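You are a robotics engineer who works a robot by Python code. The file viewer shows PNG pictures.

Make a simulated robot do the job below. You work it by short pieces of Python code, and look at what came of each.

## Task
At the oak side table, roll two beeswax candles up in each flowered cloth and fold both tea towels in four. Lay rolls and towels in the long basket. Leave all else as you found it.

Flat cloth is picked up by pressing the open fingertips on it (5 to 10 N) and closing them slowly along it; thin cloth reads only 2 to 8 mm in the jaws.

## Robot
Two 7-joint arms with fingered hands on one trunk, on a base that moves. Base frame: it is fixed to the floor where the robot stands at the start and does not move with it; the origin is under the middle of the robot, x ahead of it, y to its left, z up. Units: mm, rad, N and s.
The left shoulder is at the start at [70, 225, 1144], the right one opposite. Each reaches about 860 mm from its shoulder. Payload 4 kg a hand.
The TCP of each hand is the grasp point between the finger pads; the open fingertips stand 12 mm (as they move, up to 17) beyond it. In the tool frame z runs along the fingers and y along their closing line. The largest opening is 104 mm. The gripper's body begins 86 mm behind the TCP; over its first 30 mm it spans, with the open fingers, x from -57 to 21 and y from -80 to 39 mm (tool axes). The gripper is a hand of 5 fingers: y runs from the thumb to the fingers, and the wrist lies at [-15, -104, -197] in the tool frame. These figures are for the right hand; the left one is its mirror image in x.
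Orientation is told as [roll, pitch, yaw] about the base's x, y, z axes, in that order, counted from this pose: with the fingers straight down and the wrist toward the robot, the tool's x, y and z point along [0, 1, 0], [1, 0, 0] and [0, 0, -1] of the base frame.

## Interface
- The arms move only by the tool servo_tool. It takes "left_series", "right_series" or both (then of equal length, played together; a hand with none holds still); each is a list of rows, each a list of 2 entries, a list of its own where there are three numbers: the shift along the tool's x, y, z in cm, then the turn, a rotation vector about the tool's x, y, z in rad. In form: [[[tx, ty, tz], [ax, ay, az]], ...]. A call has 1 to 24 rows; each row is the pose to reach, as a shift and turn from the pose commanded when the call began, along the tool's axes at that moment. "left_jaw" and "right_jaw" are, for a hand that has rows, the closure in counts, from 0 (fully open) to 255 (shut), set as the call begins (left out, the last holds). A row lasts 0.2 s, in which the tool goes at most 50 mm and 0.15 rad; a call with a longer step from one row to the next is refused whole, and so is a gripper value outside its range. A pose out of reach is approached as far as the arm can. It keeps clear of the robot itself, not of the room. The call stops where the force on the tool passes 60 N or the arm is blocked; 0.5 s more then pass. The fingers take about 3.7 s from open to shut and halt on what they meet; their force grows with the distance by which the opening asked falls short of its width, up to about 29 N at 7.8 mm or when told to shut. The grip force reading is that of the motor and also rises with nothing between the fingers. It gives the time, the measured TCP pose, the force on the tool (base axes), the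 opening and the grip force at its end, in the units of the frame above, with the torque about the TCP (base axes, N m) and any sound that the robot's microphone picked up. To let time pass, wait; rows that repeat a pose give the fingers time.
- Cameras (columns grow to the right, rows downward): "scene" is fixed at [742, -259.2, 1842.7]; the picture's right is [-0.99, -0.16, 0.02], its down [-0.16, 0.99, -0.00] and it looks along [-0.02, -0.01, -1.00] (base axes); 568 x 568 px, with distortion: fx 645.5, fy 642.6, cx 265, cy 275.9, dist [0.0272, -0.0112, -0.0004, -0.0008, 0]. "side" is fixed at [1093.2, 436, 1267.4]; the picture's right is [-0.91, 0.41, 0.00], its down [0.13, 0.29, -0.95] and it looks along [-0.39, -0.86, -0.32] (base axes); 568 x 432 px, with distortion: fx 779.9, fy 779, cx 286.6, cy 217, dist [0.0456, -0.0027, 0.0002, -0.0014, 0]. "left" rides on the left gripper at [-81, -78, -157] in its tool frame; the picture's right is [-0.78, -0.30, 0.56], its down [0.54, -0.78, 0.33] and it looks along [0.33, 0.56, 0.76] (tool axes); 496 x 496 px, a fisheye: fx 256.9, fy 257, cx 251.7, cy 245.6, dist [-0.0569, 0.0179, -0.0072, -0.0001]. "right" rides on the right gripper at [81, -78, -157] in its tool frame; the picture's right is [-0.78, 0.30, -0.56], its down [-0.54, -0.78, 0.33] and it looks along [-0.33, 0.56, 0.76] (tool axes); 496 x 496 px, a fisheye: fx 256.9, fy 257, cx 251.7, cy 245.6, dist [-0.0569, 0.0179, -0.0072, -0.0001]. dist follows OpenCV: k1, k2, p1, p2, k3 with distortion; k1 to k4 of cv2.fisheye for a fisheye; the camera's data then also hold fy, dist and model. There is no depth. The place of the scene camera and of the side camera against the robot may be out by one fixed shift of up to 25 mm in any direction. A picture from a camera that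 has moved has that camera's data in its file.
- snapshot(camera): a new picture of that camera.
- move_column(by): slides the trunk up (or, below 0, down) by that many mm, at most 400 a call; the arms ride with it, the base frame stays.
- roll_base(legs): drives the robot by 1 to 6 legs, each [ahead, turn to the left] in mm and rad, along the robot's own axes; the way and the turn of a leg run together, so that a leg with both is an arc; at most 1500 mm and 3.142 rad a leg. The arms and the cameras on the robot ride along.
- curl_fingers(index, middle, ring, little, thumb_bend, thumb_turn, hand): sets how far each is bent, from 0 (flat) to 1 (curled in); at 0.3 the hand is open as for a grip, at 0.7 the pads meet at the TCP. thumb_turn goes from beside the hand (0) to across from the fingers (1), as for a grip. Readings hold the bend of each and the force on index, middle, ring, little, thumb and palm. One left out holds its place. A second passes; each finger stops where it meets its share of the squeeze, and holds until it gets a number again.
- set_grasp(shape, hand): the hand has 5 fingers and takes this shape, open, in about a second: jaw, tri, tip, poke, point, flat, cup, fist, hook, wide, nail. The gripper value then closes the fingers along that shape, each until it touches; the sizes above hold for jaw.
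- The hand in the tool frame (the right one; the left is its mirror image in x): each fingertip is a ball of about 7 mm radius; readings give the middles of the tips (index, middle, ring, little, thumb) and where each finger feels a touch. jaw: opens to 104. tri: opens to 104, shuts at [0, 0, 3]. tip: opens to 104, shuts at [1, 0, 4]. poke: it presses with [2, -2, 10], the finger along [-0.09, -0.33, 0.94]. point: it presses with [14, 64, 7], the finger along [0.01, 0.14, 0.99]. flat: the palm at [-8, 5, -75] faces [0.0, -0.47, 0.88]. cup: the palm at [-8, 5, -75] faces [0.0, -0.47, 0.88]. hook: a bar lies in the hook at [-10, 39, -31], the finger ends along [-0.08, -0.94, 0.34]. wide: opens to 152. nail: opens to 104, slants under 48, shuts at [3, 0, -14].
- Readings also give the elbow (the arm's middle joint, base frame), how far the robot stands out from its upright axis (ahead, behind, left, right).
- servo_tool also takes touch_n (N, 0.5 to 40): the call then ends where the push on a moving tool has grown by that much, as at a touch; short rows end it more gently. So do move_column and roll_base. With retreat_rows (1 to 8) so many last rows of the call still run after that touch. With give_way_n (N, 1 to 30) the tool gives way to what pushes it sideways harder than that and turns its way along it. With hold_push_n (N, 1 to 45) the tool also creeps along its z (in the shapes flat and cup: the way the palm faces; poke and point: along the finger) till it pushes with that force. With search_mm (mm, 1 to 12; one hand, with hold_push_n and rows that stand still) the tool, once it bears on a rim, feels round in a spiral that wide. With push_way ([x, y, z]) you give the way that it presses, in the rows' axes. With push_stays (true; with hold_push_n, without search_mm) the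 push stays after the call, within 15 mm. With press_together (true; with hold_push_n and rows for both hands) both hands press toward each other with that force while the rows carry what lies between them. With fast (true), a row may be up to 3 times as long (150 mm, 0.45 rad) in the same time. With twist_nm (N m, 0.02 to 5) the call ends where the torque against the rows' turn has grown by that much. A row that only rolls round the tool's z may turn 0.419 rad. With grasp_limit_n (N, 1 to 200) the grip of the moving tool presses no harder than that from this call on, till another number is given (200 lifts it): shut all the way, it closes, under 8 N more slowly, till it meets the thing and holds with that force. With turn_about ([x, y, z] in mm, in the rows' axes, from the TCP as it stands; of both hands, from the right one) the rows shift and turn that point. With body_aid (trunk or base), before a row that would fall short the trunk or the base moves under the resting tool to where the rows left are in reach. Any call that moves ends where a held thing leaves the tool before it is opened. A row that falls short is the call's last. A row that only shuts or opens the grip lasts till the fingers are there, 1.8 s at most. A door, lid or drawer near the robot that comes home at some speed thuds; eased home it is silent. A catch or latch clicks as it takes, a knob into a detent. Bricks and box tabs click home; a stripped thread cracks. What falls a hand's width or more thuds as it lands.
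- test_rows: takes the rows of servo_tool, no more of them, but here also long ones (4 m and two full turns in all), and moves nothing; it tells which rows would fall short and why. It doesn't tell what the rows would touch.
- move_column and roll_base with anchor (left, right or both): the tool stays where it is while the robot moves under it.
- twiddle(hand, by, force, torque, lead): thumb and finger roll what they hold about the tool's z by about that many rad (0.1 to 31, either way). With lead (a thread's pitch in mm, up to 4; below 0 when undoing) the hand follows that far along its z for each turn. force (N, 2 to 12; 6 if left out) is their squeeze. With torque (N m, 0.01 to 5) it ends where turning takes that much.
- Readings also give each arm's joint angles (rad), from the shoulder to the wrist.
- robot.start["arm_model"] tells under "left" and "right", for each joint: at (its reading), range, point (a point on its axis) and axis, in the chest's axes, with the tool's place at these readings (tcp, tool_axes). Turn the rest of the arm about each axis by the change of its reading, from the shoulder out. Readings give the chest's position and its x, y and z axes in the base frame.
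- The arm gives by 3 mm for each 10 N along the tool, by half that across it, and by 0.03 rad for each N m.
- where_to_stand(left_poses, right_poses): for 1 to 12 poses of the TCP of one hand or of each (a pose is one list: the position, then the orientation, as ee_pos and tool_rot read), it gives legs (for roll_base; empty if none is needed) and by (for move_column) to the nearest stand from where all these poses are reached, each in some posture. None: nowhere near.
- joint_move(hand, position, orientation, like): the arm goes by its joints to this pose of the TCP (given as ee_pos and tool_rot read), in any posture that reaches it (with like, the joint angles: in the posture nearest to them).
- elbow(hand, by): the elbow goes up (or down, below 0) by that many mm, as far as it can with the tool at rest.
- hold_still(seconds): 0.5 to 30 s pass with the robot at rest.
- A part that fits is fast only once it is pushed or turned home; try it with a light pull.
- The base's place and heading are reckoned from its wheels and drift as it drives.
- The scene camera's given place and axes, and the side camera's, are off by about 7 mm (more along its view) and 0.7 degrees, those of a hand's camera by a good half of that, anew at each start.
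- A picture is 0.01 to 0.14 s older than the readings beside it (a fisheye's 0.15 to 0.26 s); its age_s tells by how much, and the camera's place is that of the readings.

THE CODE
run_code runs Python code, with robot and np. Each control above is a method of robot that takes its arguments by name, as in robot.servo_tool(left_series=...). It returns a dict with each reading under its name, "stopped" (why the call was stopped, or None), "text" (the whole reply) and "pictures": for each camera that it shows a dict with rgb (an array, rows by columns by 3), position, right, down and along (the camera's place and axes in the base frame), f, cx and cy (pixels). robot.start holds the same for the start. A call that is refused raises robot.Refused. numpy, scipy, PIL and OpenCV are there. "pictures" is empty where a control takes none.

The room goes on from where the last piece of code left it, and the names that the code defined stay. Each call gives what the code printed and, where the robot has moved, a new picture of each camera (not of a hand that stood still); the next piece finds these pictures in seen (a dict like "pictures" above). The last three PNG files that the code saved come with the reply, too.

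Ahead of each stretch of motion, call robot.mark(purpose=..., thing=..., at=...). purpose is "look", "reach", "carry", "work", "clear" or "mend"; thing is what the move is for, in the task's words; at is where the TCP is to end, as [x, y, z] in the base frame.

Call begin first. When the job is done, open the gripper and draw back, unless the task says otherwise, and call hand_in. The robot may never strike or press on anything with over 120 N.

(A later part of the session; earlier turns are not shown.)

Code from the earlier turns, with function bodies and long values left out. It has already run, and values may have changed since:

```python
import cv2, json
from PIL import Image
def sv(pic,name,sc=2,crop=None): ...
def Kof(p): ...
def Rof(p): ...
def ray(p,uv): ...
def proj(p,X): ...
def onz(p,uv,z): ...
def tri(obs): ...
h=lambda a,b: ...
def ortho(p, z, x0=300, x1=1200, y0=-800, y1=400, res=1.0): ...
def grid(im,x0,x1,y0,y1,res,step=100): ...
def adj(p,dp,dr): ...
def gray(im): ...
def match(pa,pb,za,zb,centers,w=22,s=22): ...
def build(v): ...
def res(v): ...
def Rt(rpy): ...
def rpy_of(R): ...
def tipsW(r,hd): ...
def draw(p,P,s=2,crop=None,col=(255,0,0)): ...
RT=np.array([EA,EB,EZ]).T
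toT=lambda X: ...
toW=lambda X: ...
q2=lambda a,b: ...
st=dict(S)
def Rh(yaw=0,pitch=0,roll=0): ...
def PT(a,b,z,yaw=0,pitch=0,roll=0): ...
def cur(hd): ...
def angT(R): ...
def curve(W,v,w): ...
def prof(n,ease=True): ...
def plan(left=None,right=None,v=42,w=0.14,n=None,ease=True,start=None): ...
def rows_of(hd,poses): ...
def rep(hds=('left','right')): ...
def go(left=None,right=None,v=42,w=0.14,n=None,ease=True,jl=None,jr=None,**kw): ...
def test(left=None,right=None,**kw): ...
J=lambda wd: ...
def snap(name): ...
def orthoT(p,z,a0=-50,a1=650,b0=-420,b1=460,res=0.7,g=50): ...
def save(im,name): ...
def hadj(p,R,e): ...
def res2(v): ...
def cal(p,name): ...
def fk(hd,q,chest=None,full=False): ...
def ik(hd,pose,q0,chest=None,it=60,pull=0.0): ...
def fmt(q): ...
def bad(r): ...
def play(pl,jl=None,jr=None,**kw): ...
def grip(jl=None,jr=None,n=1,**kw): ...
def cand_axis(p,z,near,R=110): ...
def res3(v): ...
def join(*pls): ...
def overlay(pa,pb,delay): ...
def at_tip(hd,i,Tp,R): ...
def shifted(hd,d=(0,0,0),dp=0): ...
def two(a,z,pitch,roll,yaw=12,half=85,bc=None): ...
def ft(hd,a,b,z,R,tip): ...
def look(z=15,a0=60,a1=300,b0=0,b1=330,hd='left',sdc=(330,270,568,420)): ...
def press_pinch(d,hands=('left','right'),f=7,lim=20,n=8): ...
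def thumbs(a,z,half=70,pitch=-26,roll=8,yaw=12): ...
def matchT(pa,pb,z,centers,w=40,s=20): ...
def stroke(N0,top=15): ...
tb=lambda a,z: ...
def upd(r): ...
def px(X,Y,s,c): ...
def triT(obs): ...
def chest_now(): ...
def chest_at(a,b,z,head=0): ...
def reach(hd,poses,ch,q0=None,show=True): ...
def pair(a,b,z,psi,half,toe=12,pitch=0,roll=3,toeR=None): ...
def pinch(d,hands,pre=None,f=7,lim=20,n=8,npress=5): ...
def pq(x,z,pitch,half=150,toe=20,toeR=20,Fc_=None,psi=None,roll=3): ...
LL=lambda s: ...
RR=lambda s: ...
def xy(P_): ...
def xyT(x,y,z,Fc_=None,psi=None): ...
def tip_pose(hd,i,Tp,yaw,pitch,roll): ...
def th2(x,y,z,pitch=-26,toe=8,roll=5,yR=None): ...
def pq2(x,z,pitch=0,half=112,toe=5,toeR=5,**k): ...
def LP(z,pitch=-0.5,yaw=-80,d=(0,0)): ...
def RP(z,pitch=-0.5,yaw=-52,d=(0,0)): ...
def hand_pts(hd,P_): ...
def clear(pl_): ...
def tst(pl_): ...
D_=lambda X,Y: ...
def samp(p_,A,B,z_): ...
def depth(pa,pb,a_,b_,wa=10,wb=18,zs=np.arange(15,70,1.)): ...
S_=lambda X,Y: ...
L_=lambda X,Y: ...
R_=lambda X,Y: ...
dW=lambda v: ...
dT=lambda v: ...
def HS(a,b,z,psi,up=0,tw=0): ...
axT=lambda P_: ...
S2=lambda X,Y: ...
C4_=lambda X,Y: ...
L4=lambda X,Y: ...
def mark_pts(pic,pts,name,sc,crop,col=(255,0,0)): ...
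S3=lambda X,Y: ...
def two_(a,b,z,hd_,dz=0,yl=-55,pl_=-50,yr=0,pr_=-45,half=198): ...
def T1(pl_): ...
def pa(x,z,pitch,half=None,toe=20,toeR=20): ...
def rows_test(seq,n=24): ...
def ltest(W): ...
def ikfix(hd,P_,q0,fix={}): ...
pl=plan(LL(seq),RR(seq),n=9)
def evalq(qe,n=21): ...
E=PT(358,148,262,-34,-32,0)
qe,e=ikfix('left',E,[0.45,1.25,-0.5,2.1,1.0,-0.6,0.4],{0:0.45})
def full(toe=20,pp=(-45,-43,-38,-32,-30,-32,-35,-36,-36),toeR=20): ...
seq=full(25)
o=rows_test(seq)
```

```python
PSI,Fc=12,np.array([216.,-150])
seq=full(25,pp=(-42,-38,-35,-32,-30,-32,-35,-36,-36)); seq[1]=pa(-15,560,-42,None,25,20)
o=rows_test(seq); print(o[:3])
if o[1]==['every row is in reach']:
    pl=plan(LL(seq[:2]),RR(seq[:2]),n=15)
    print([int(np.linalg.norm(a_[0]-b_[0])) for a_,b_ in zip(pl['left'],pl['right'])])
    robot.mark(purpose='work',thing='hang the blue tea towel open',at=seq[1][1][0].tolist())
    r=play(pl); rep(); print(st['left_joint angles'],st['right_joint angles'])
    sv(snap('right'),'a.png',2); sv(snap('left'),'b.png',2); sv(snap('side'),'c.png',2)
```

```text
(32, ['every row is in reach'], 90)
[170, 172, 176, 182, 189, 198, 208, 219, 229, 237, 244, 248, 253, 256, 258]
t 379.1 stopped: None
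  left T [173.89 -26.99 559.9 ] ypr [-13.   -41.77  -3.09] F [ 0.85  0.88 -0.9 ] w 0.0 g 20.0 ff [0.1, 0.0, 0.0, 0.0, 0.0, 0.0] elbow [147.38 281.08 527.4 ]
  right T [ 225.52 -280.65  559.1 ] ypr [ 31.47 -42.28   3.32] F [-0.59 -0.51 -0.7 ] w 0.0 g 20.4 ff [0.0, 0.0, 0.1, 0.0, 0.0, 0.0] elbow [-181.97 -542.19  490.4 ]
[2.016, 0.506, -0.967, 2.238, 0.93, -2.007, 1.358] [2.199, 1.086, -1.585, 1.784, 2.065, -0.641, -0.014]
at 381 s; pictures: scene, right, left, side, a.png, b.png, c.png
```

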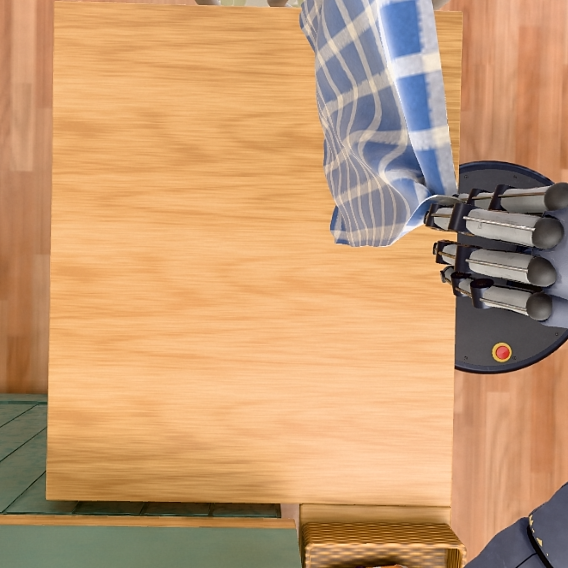

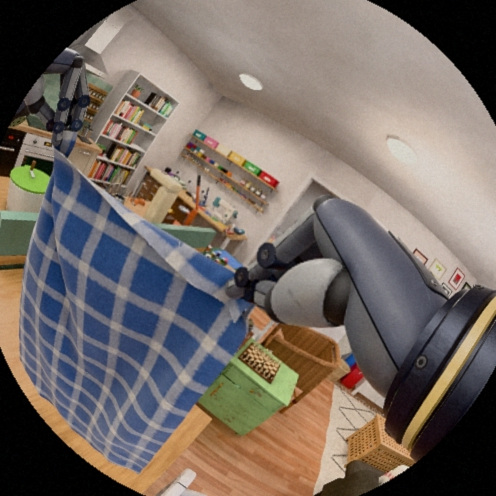

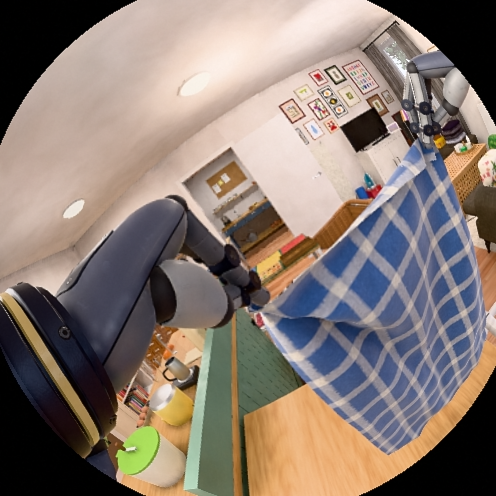

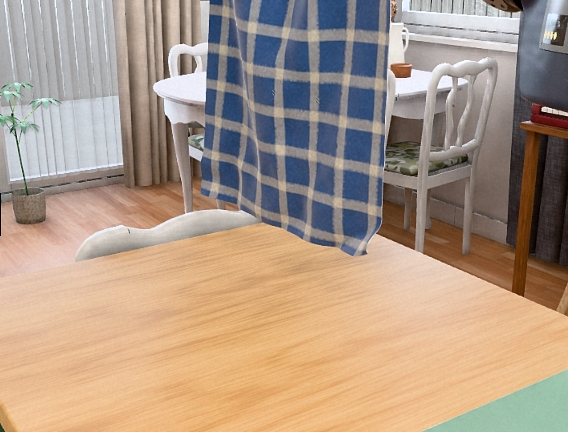

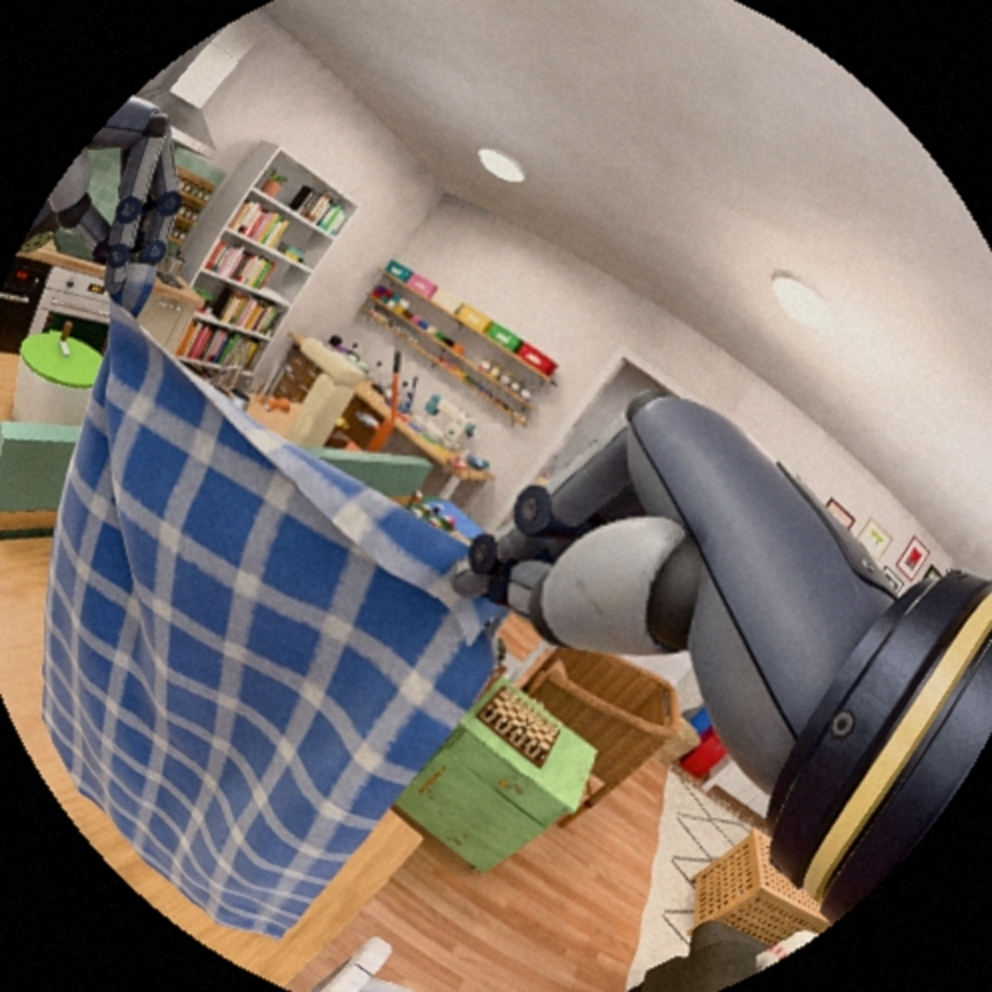

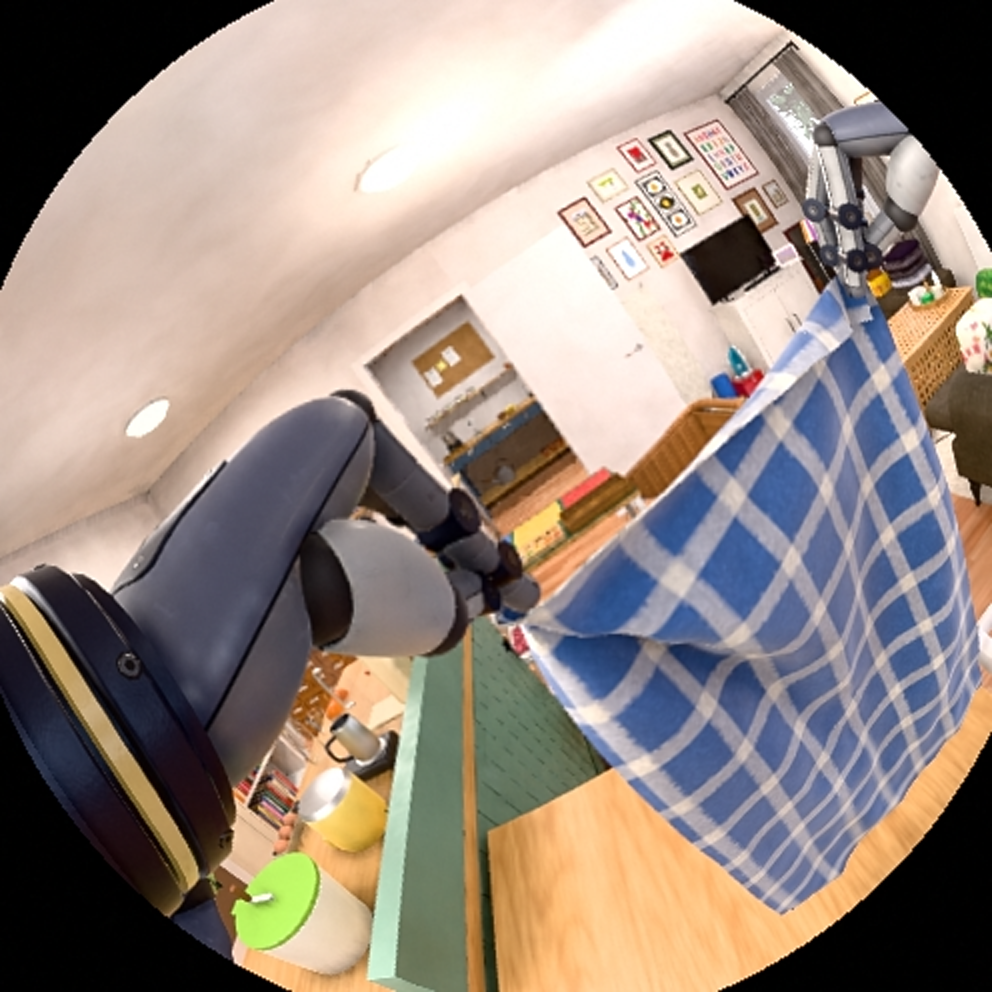

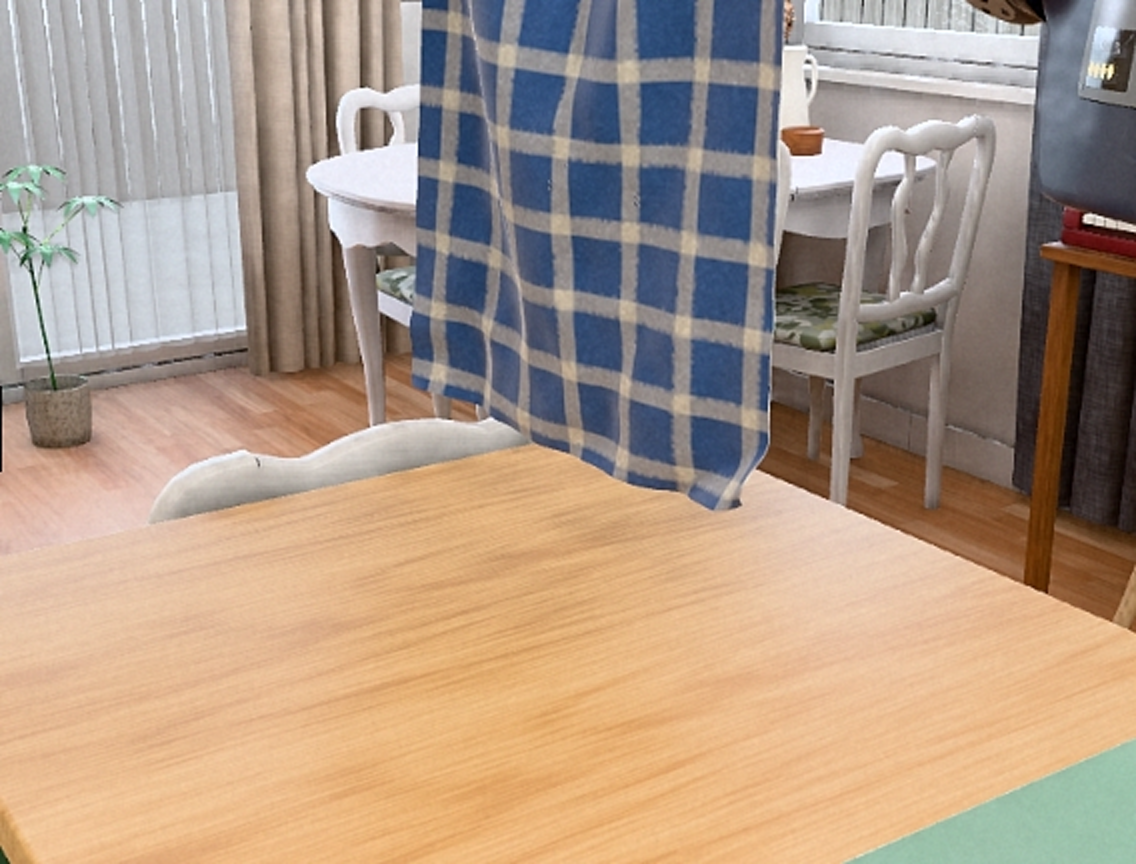

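```python
pR=snap('right');pS=snap('side');pC=snap('scene');pL=snap('left')
print('D',triT([(pS,S2(414,388)),(pR,S2(281,937)),(pL,S2(981,686))]))
print('C4',triT([(pS,S2(742,505)),(pL,S2(785,912))]))
sv(pS,'a.png',6,(270,180,410,280)); sv(pL,'b.png',5,(230,260,440,470)); sv(pC,'c.png',5,(290,90,480,280))
```

```text
D (array([ 249.2, -337.8,   83.9]), [4.2, 18.2, 15.4])
C4 (array([185.2, -25. ,  74.2]), [2.8, 2.8])
at 382 s; pictures: a.png, b.png, c.png
```

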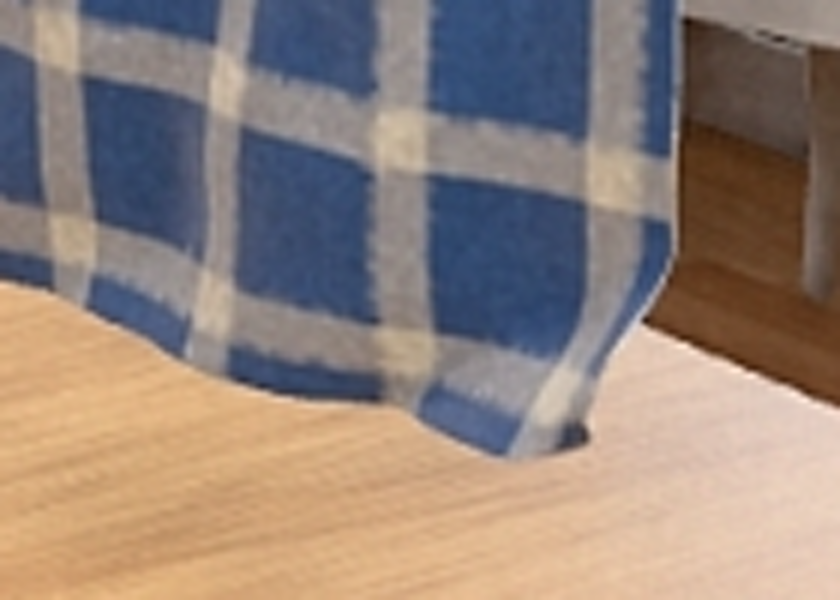

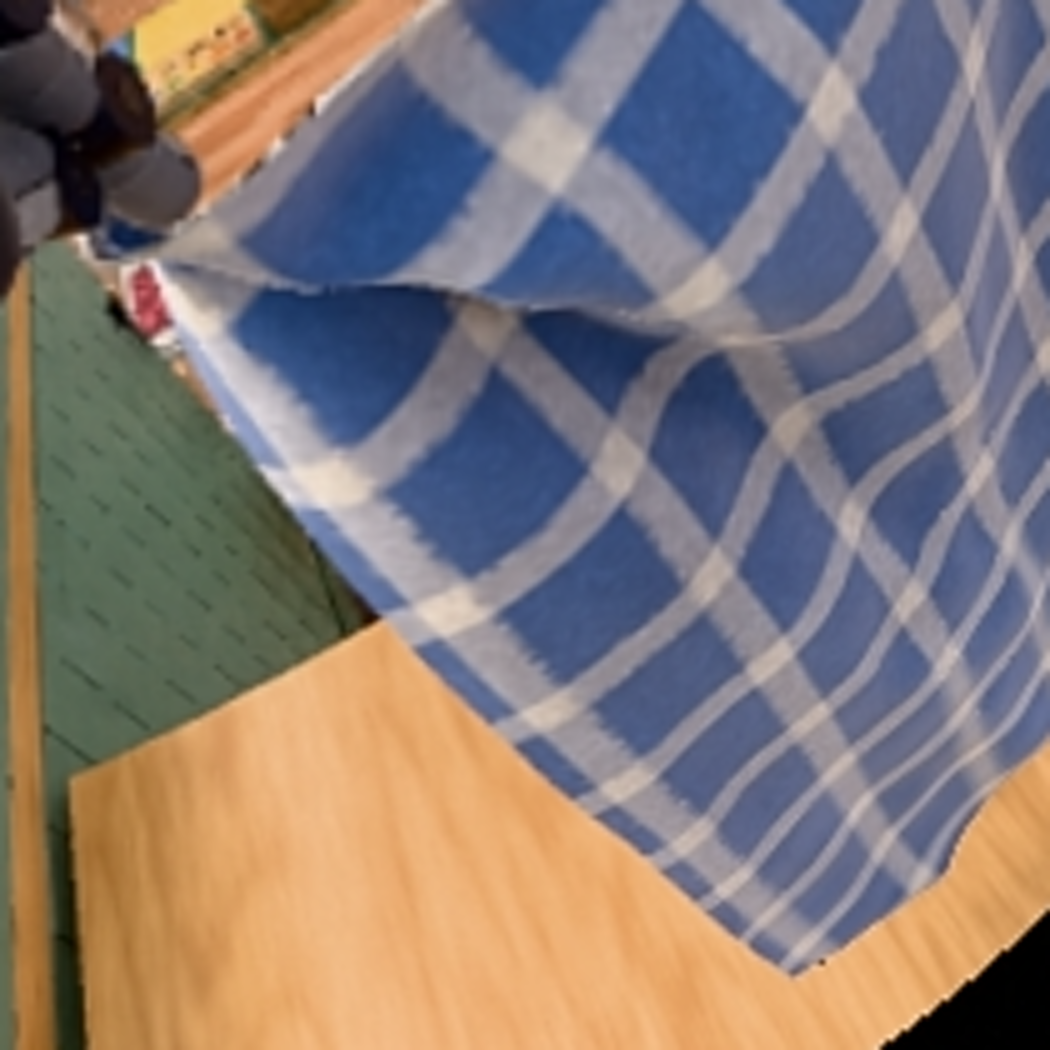

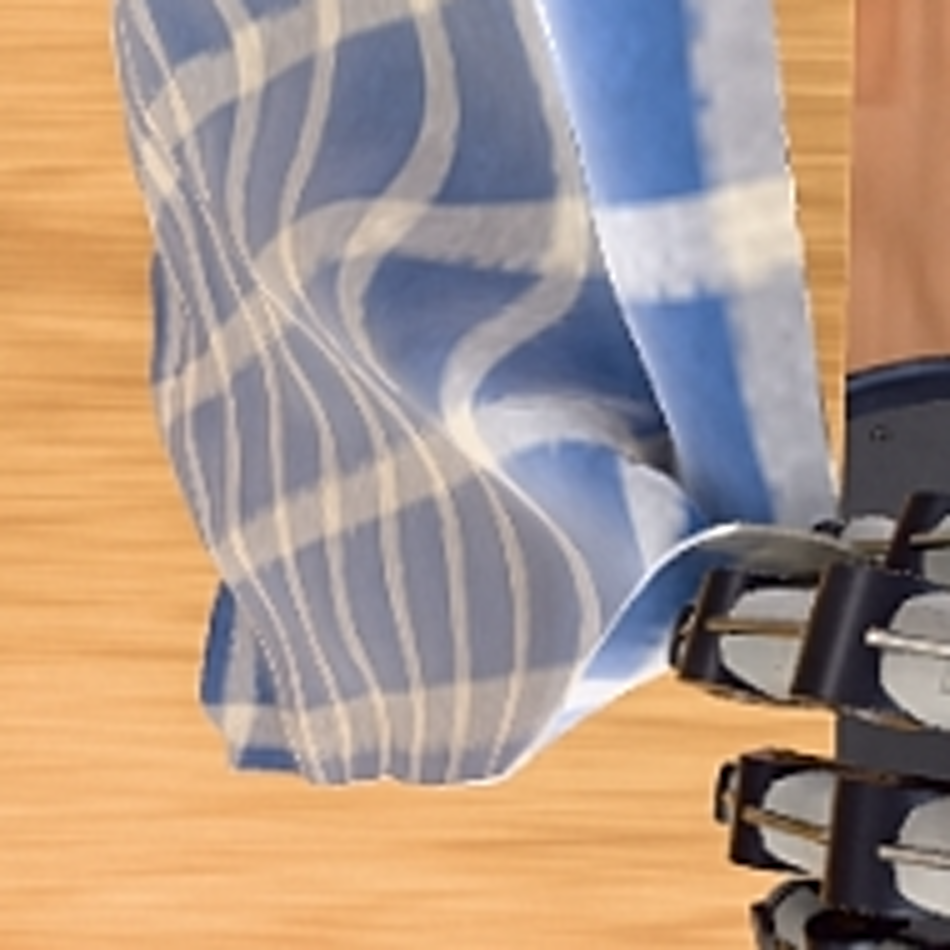

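```python
HB=131
xs=[(-14,505,-40),(15,476,-38),(55,461,-37),(97,428,-36),(160,366,-34),(230,294,-32),(278,248,-30)]
seq=[pa(x,z,p_,None,25,20) for x,z,p_ in xs]
back=[pa(x,z,p_,None,25,20) for x,z,p_ in [(300,228,-30),(240,180,-32),(150,92,-35),(90,42,-36),(55,27,-36)]]
o=rows_test(seq+back); print(o[:3])
if o[1]==['every row is in reach']:
    pl=plan(LL(seq),RR(seq),n=20)
    robot.mark(purpose='work',thing='fold the blue tea towel: lay its first half',at=seq[-1][1][0].tolist())
    r=play(pl); rep(); print(st['left_joint angles'],st['right_joint angles'])
    save(orthoT(snap('scene'),2,150,600,-380,120,.5,50),'a.png')
    save(np.hstack([orthoT(snap('left'),2,150,600,-380,120,.7,50),orthoT(snap('right'),2,150,600,-380,120,.7,50)]),'b.png')
```

```text
(21, ['right hand would fall short: row 12 (row 12: the arm is stretched; short by 4.0 mm and 0.0 rad; another posture of the arm reaches the last pose; with body_aid the robot looks for a place from which the rows are in reach)'], 189)
at 382 s; pictures: scene, side
```

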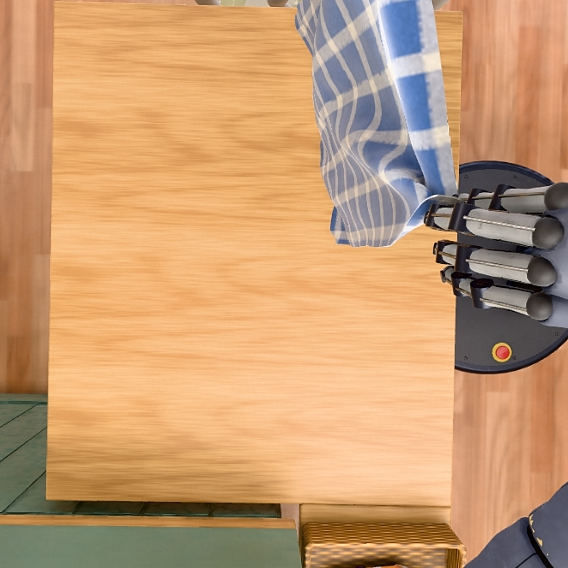

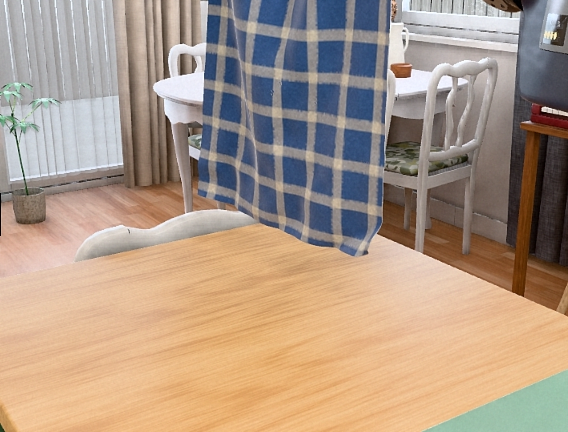

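```python
xs=[(-14,505,-40),(15,476,-38),(55,461,-38),(97,428,-39),(160,366,-41),(230,294,-43),(276,248,-45)]
seq=[pa(x,z,p_,None,25,20) for x,z,p_ in xs]
back=[pa(x,z,p_,None,25,20) for x,z,p_ in [(302,228,-45),(240,180,-42),(150,92,-38),(90,42,-36),(55,27,-36)]]
o=rows_test(seq+back); print(o[:3])
if o[1]==['every row is in reach']:
    pl=plan(LL(seq),RR(seq),n=20)
    robot.mark(purpose='work',thing='fold the blue tea towel: lay its first half',at=seq[-1][1][0].tolist())
    r=play(pl); rep(); print(st['left_joint angles'],st['right_joint angles'])
    save(orthoT(snap('scene'),2,150,600,-380,120,.5,50),'a.png')
    save(np.hstack([orthoT(snap('left'),2,150,600,-380,120,.7,50),orthoT(snap('right'),2,150,600,-380,120,.7,50)]),'b.png')
```

```text
(21, ['every row is in reach'], 196)
t 387.1 stopped: None
  left T [461.07  35.98 249.  ] ypr [-13.17 -45.21  -2.81] F [-0.68 -1.11  0.  ] w 0.0 g 20.0 ff [0.0, 0.0, 0.1, 0.0, 0.0, 0.0] elbow [125.99 387.8  342.4 ]
  right T [ 514.49 -220.39  248.3 ] ypr [ 32.38 -44.69   2.58] F [-0.96 -3.49 -0.9 ] w 0.0 g 19.9 ff [0.0, 0.0, 0.0, 0.0, 0.0, 0.0] elbow [  38.26 -374.92  308.4 ]
[1.353, 0.892, -1.524, 1.84, -0.056, -0.916, 1.606] [1.286, 0.262, -1.072, 0.707, 2.255, -0.517, -1.171]
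at 387 s; pictures: scene, right, left, side, a.png, b.png
```

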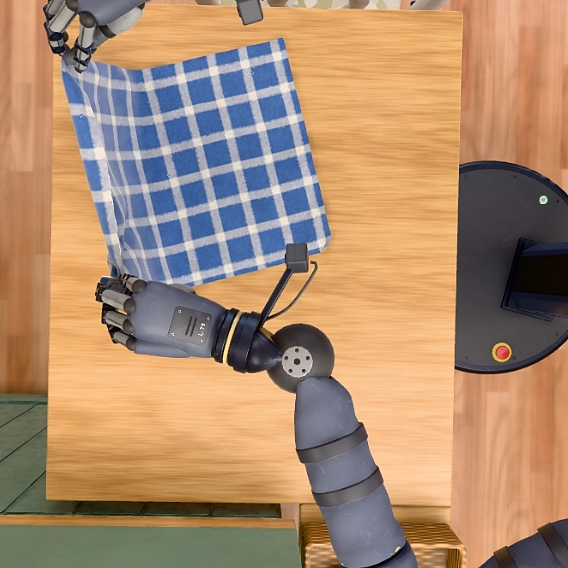

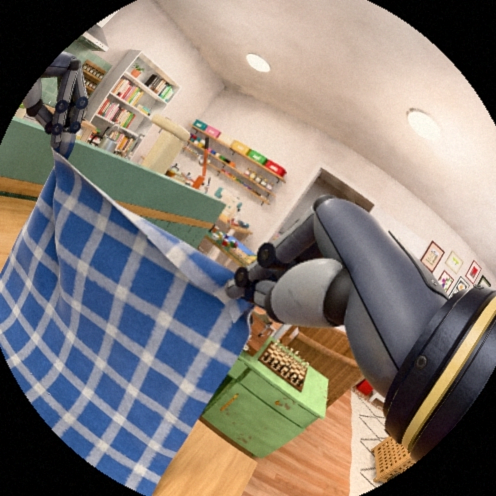

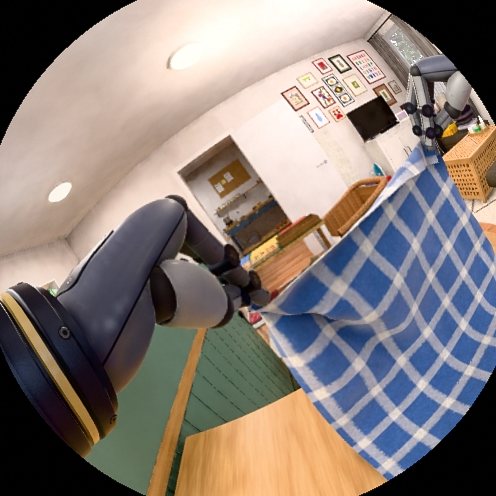

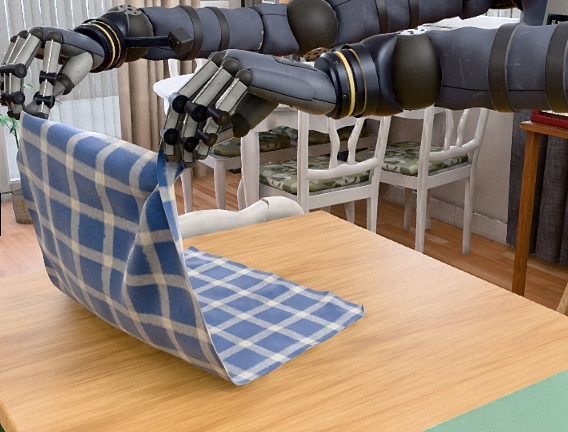

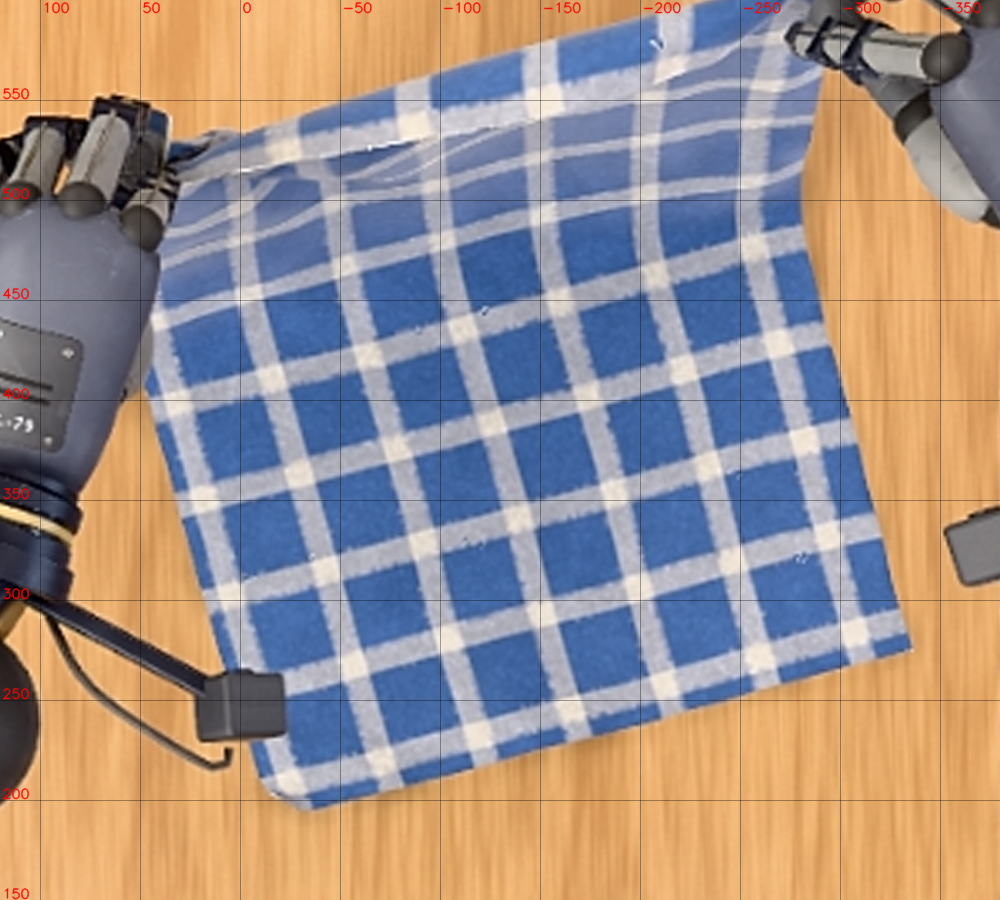

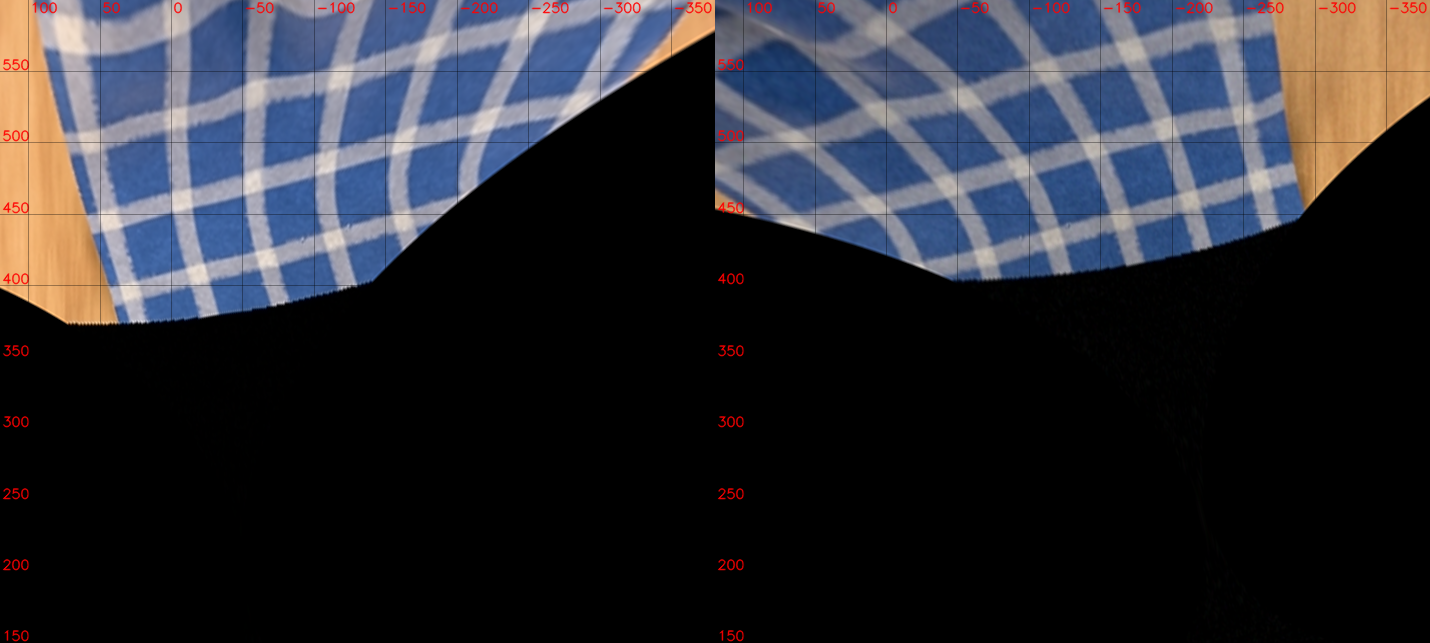

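```python
PSI,Fc=14.4,np.array([233.5,-174.])
def NT(x,y,z): 
    c,s=np.cos(np.radians(PSI)),np.sin(np.radians(PSI)); return np.array([Fc[0]+x*c-y*s,Fc[1]+x*s+y*c,z])
def NX(P_):
    c,s=np.cos(np.radians(PSI)),np.sin(np.radians(PSI)); d=np.array(P_[:2])-Fc; return np.round([d[0]*c+d[1]*s,-d[0]*s+d[1]*c,P_[2] if len(P_)>2 else 0],1)
def pb(x,z,pitch,yl=127,yr=-137,dx=5,toe=25,toeR=20):
    return PT(*NT(x-dx,yl,z),PSI-toe,pitch,-3),PT(*NT(x+dx,yr,z),PSI+toeR,pitch,3)
seq=[pb(264,224,-45,134,-129,0),pb(200,163,-42),pb(130,93,-38),pb(84,50,-35),pb(52,33,-33)]
fin=[pb(24,26,-30)]
o=rows_test(seq+fin); print(o[:3])
if o[1]==['every row is in reach']:
    pl=plan(LL(seq),RR(seq),n=16)
    print([int(np.linalg.norm(a_[0]-b_[0])) for a_,b_ in zip(pl['left'],pl['right'])])
    robot.mark(purpose='work',thing='fold the blue tea towel in half',at=fin[-1][1][0].tolist())
    r=play(pl); rep(); print(st['left_joint angles'],st['right_joint angles'])
    save(orthoT(snap('scene'),4,150,600,-380,120,.5,50),'a.png')
    sv(snap('left'),'b.png',2); sv(snap('right'),'c.png',2)
```

```text
(10, ['every row is in reach'], 191)
[262, 263, 263, 263, 263, 264, 264, 264, 264, 264, 264, 264, 264, 264, 264, 264]
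t 391.0 stopped: None
  left T [247.22 -40.86  33.1 ] ypr [-10.3  -33.    -3.09] F [ 0.23 -0.44  0.3 ] w 0.0 g 19.6 ff [0.1, 0.0, 0.1, 0.1, 0.1, 0.1] elbow [109.57 317.52 210.4 ]
  right T [ 323.63 -292.21   32.9 ] ypr [ 34.1  -33.4    3.38] F [-1.9  -1.11 -0.3 ] w 0.0 g 20.0 ff [0.0, 0.0, 0.0, 0.0, 0.0, 0.1] elbow [-117.89 -483.59  217.4 ]
[0.894, 0.607, -1.712, 2.039, -0.408, -1.497, 1.787] [0.792, 0.745, -1.096, 1.323, 2.274, -0.387, -1.271]
at 391 s; pictures: scene, right, left, side, a.png, b.png, c.png
```

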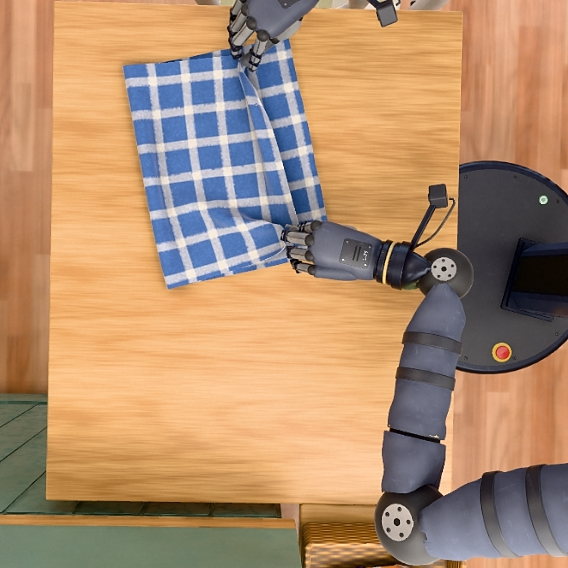

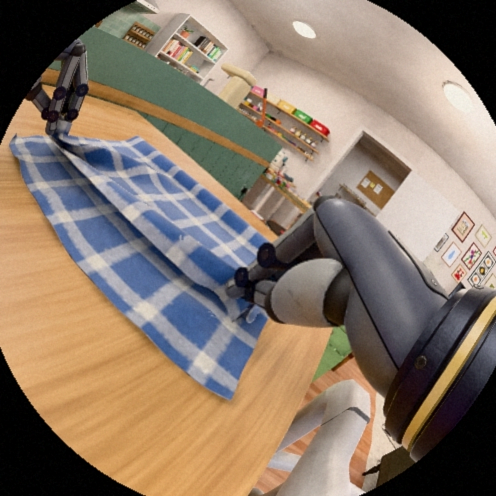

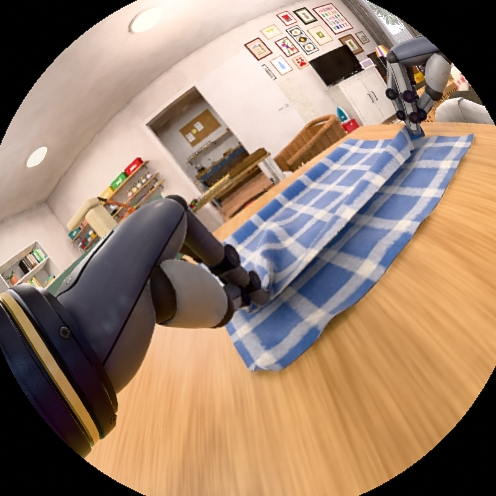

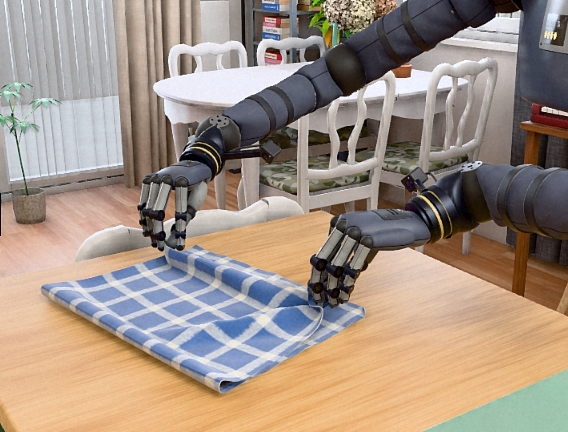

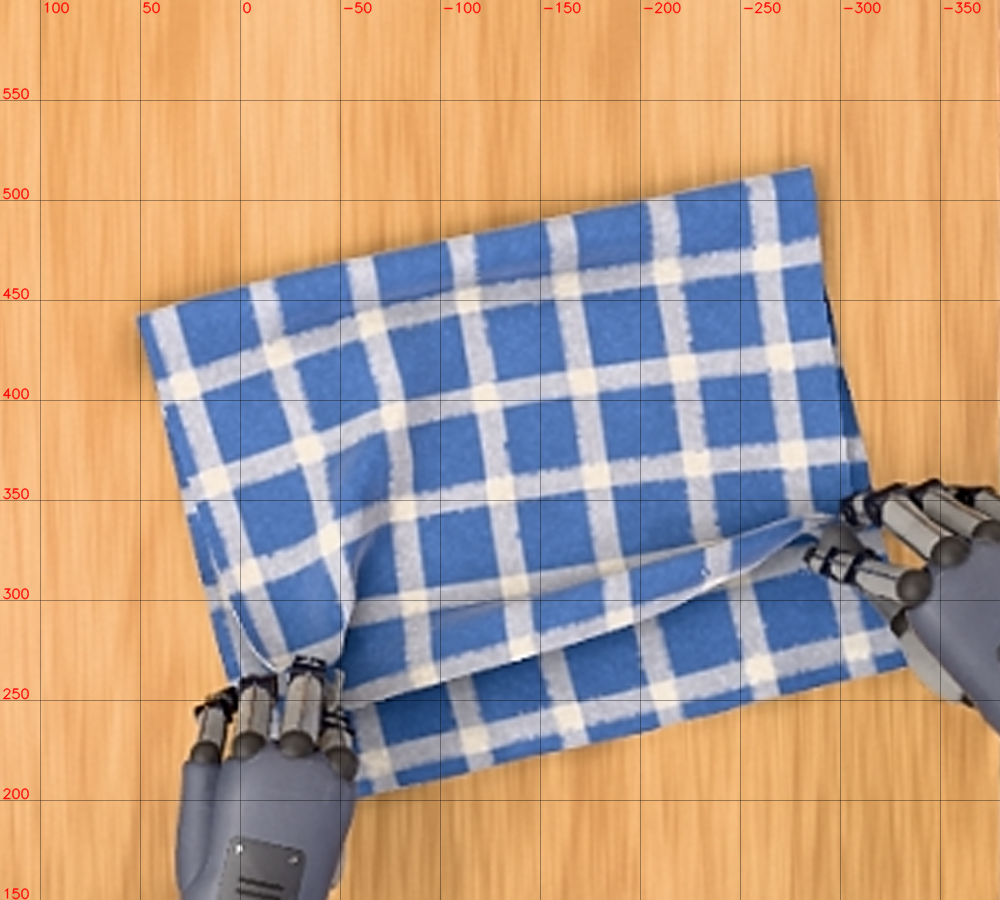

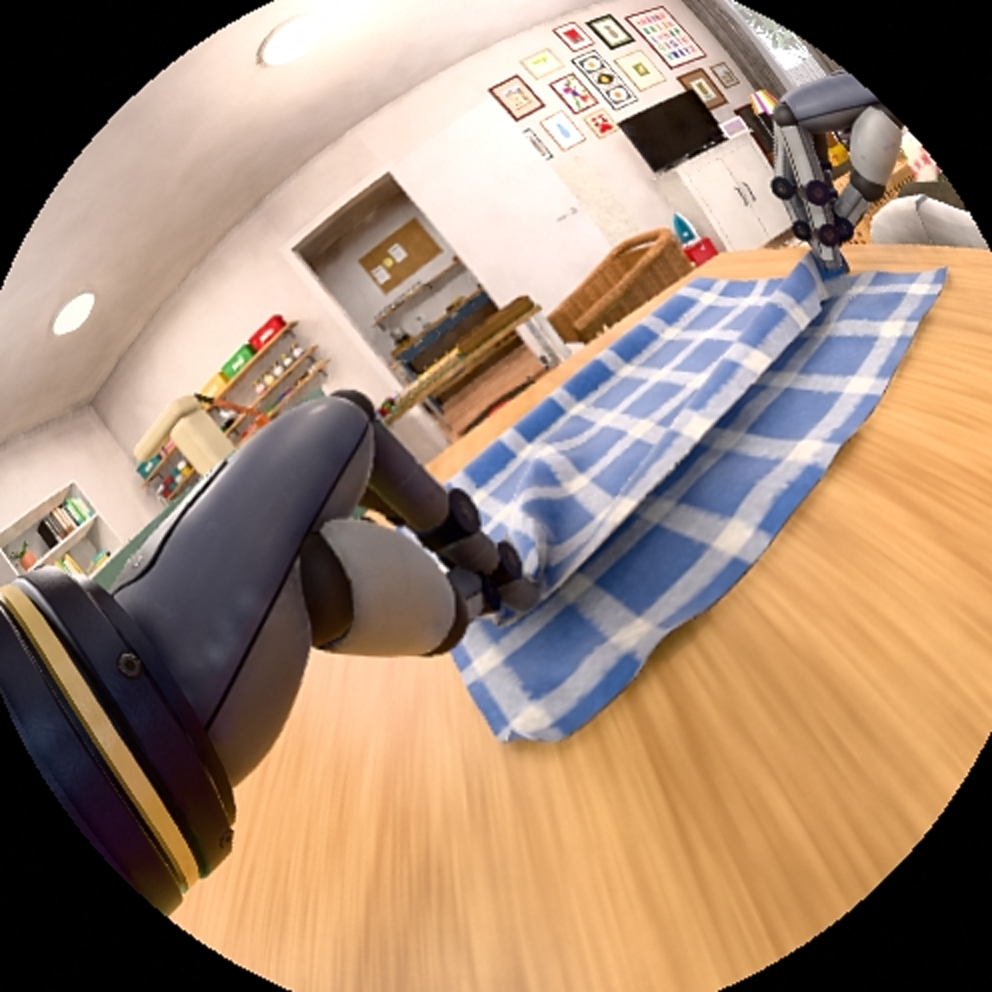

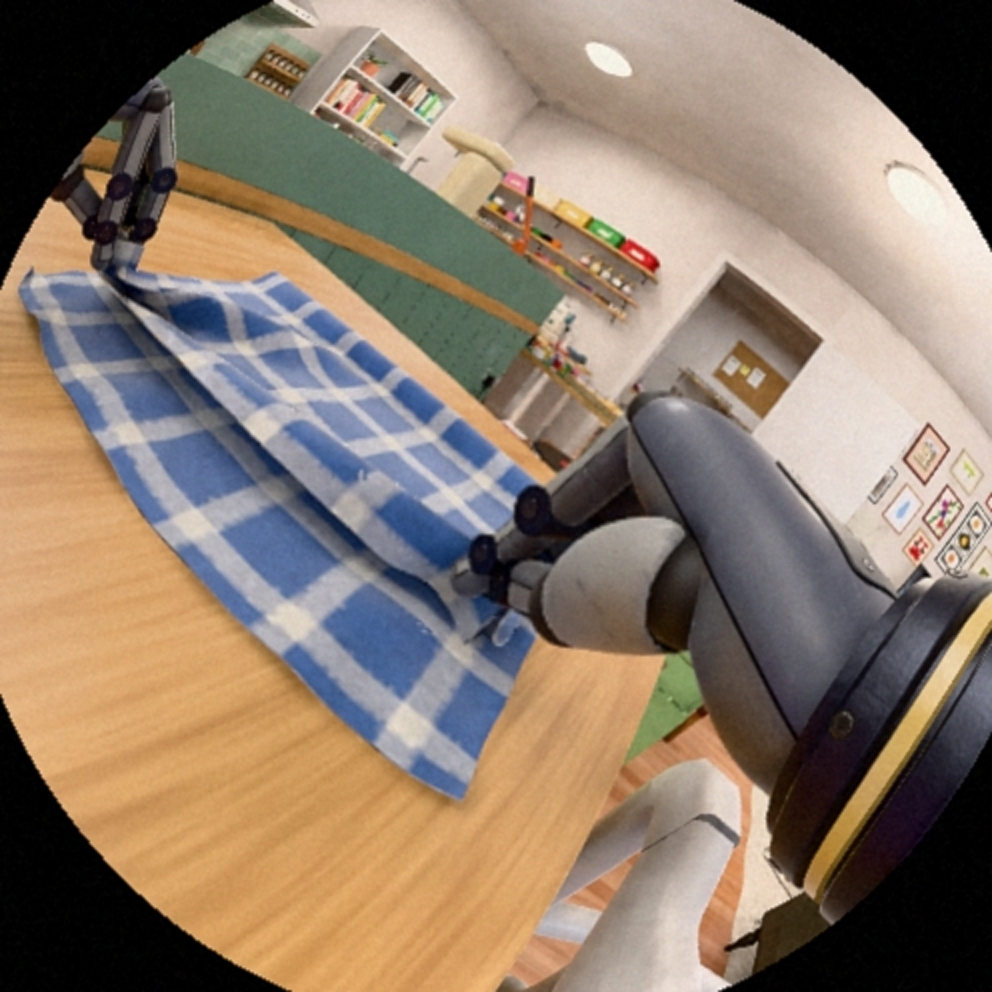

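```python
pR=snap('right');pS=snap('side');pC=snap('scene');pL=snap('left')
sv(pS,'a.png',7,(230,250,380,370))
a_=cv2.resize(pL['rgb'][240:380,190:330],None,fx=5,fy=5,interpolation=cv2.INTER_CUBIC); b_=cv2.resize(pR['rgb'][230:370,170:310],None,fx=5,fy=5,interpolation=cv2.INTER_CUBIC)
Image.fromarray(np.hstack([a_,b_])).save('b.png')
a_=cv2.resize(pL['rgb'][100:190,370:480],None,fx=6,fy=6,interpolation=cv2.INTER_CUBIC); b_=cv2.resize(pR['rgb'][100:190,5:115],None,fx=6,fy=6,interpolation=cv2.INTER_CUBIC)
Image.fromarray(np.hstack([a_,b_])).save('c.png')
for hd in ('left','right'): print(hd,NX(toT(cur(hd)[0])),[NX(t_).tolist() for t_ in toT(tipsW(st,hd))])
```

```text
left [ 46.4 125.5  33.1] [[39.9, 123.2, 29.0], [62.4, 129.5, 31.3], [58.3, 151.0, 31.4], [60.8, 166.7, 42.1], [52.8, 130.0, 35.7]]
right [  57.9 -136.9   32.9] [[53.7, -127.5, 29.7], [69.5, -146.5, 30.7], [68.2, -162.5, 32.0], [68.8, -177.7, 42.7], [61.5, -135.6, 34.4]]
at 391 s; pictures: a.png, b.png, c.png
```

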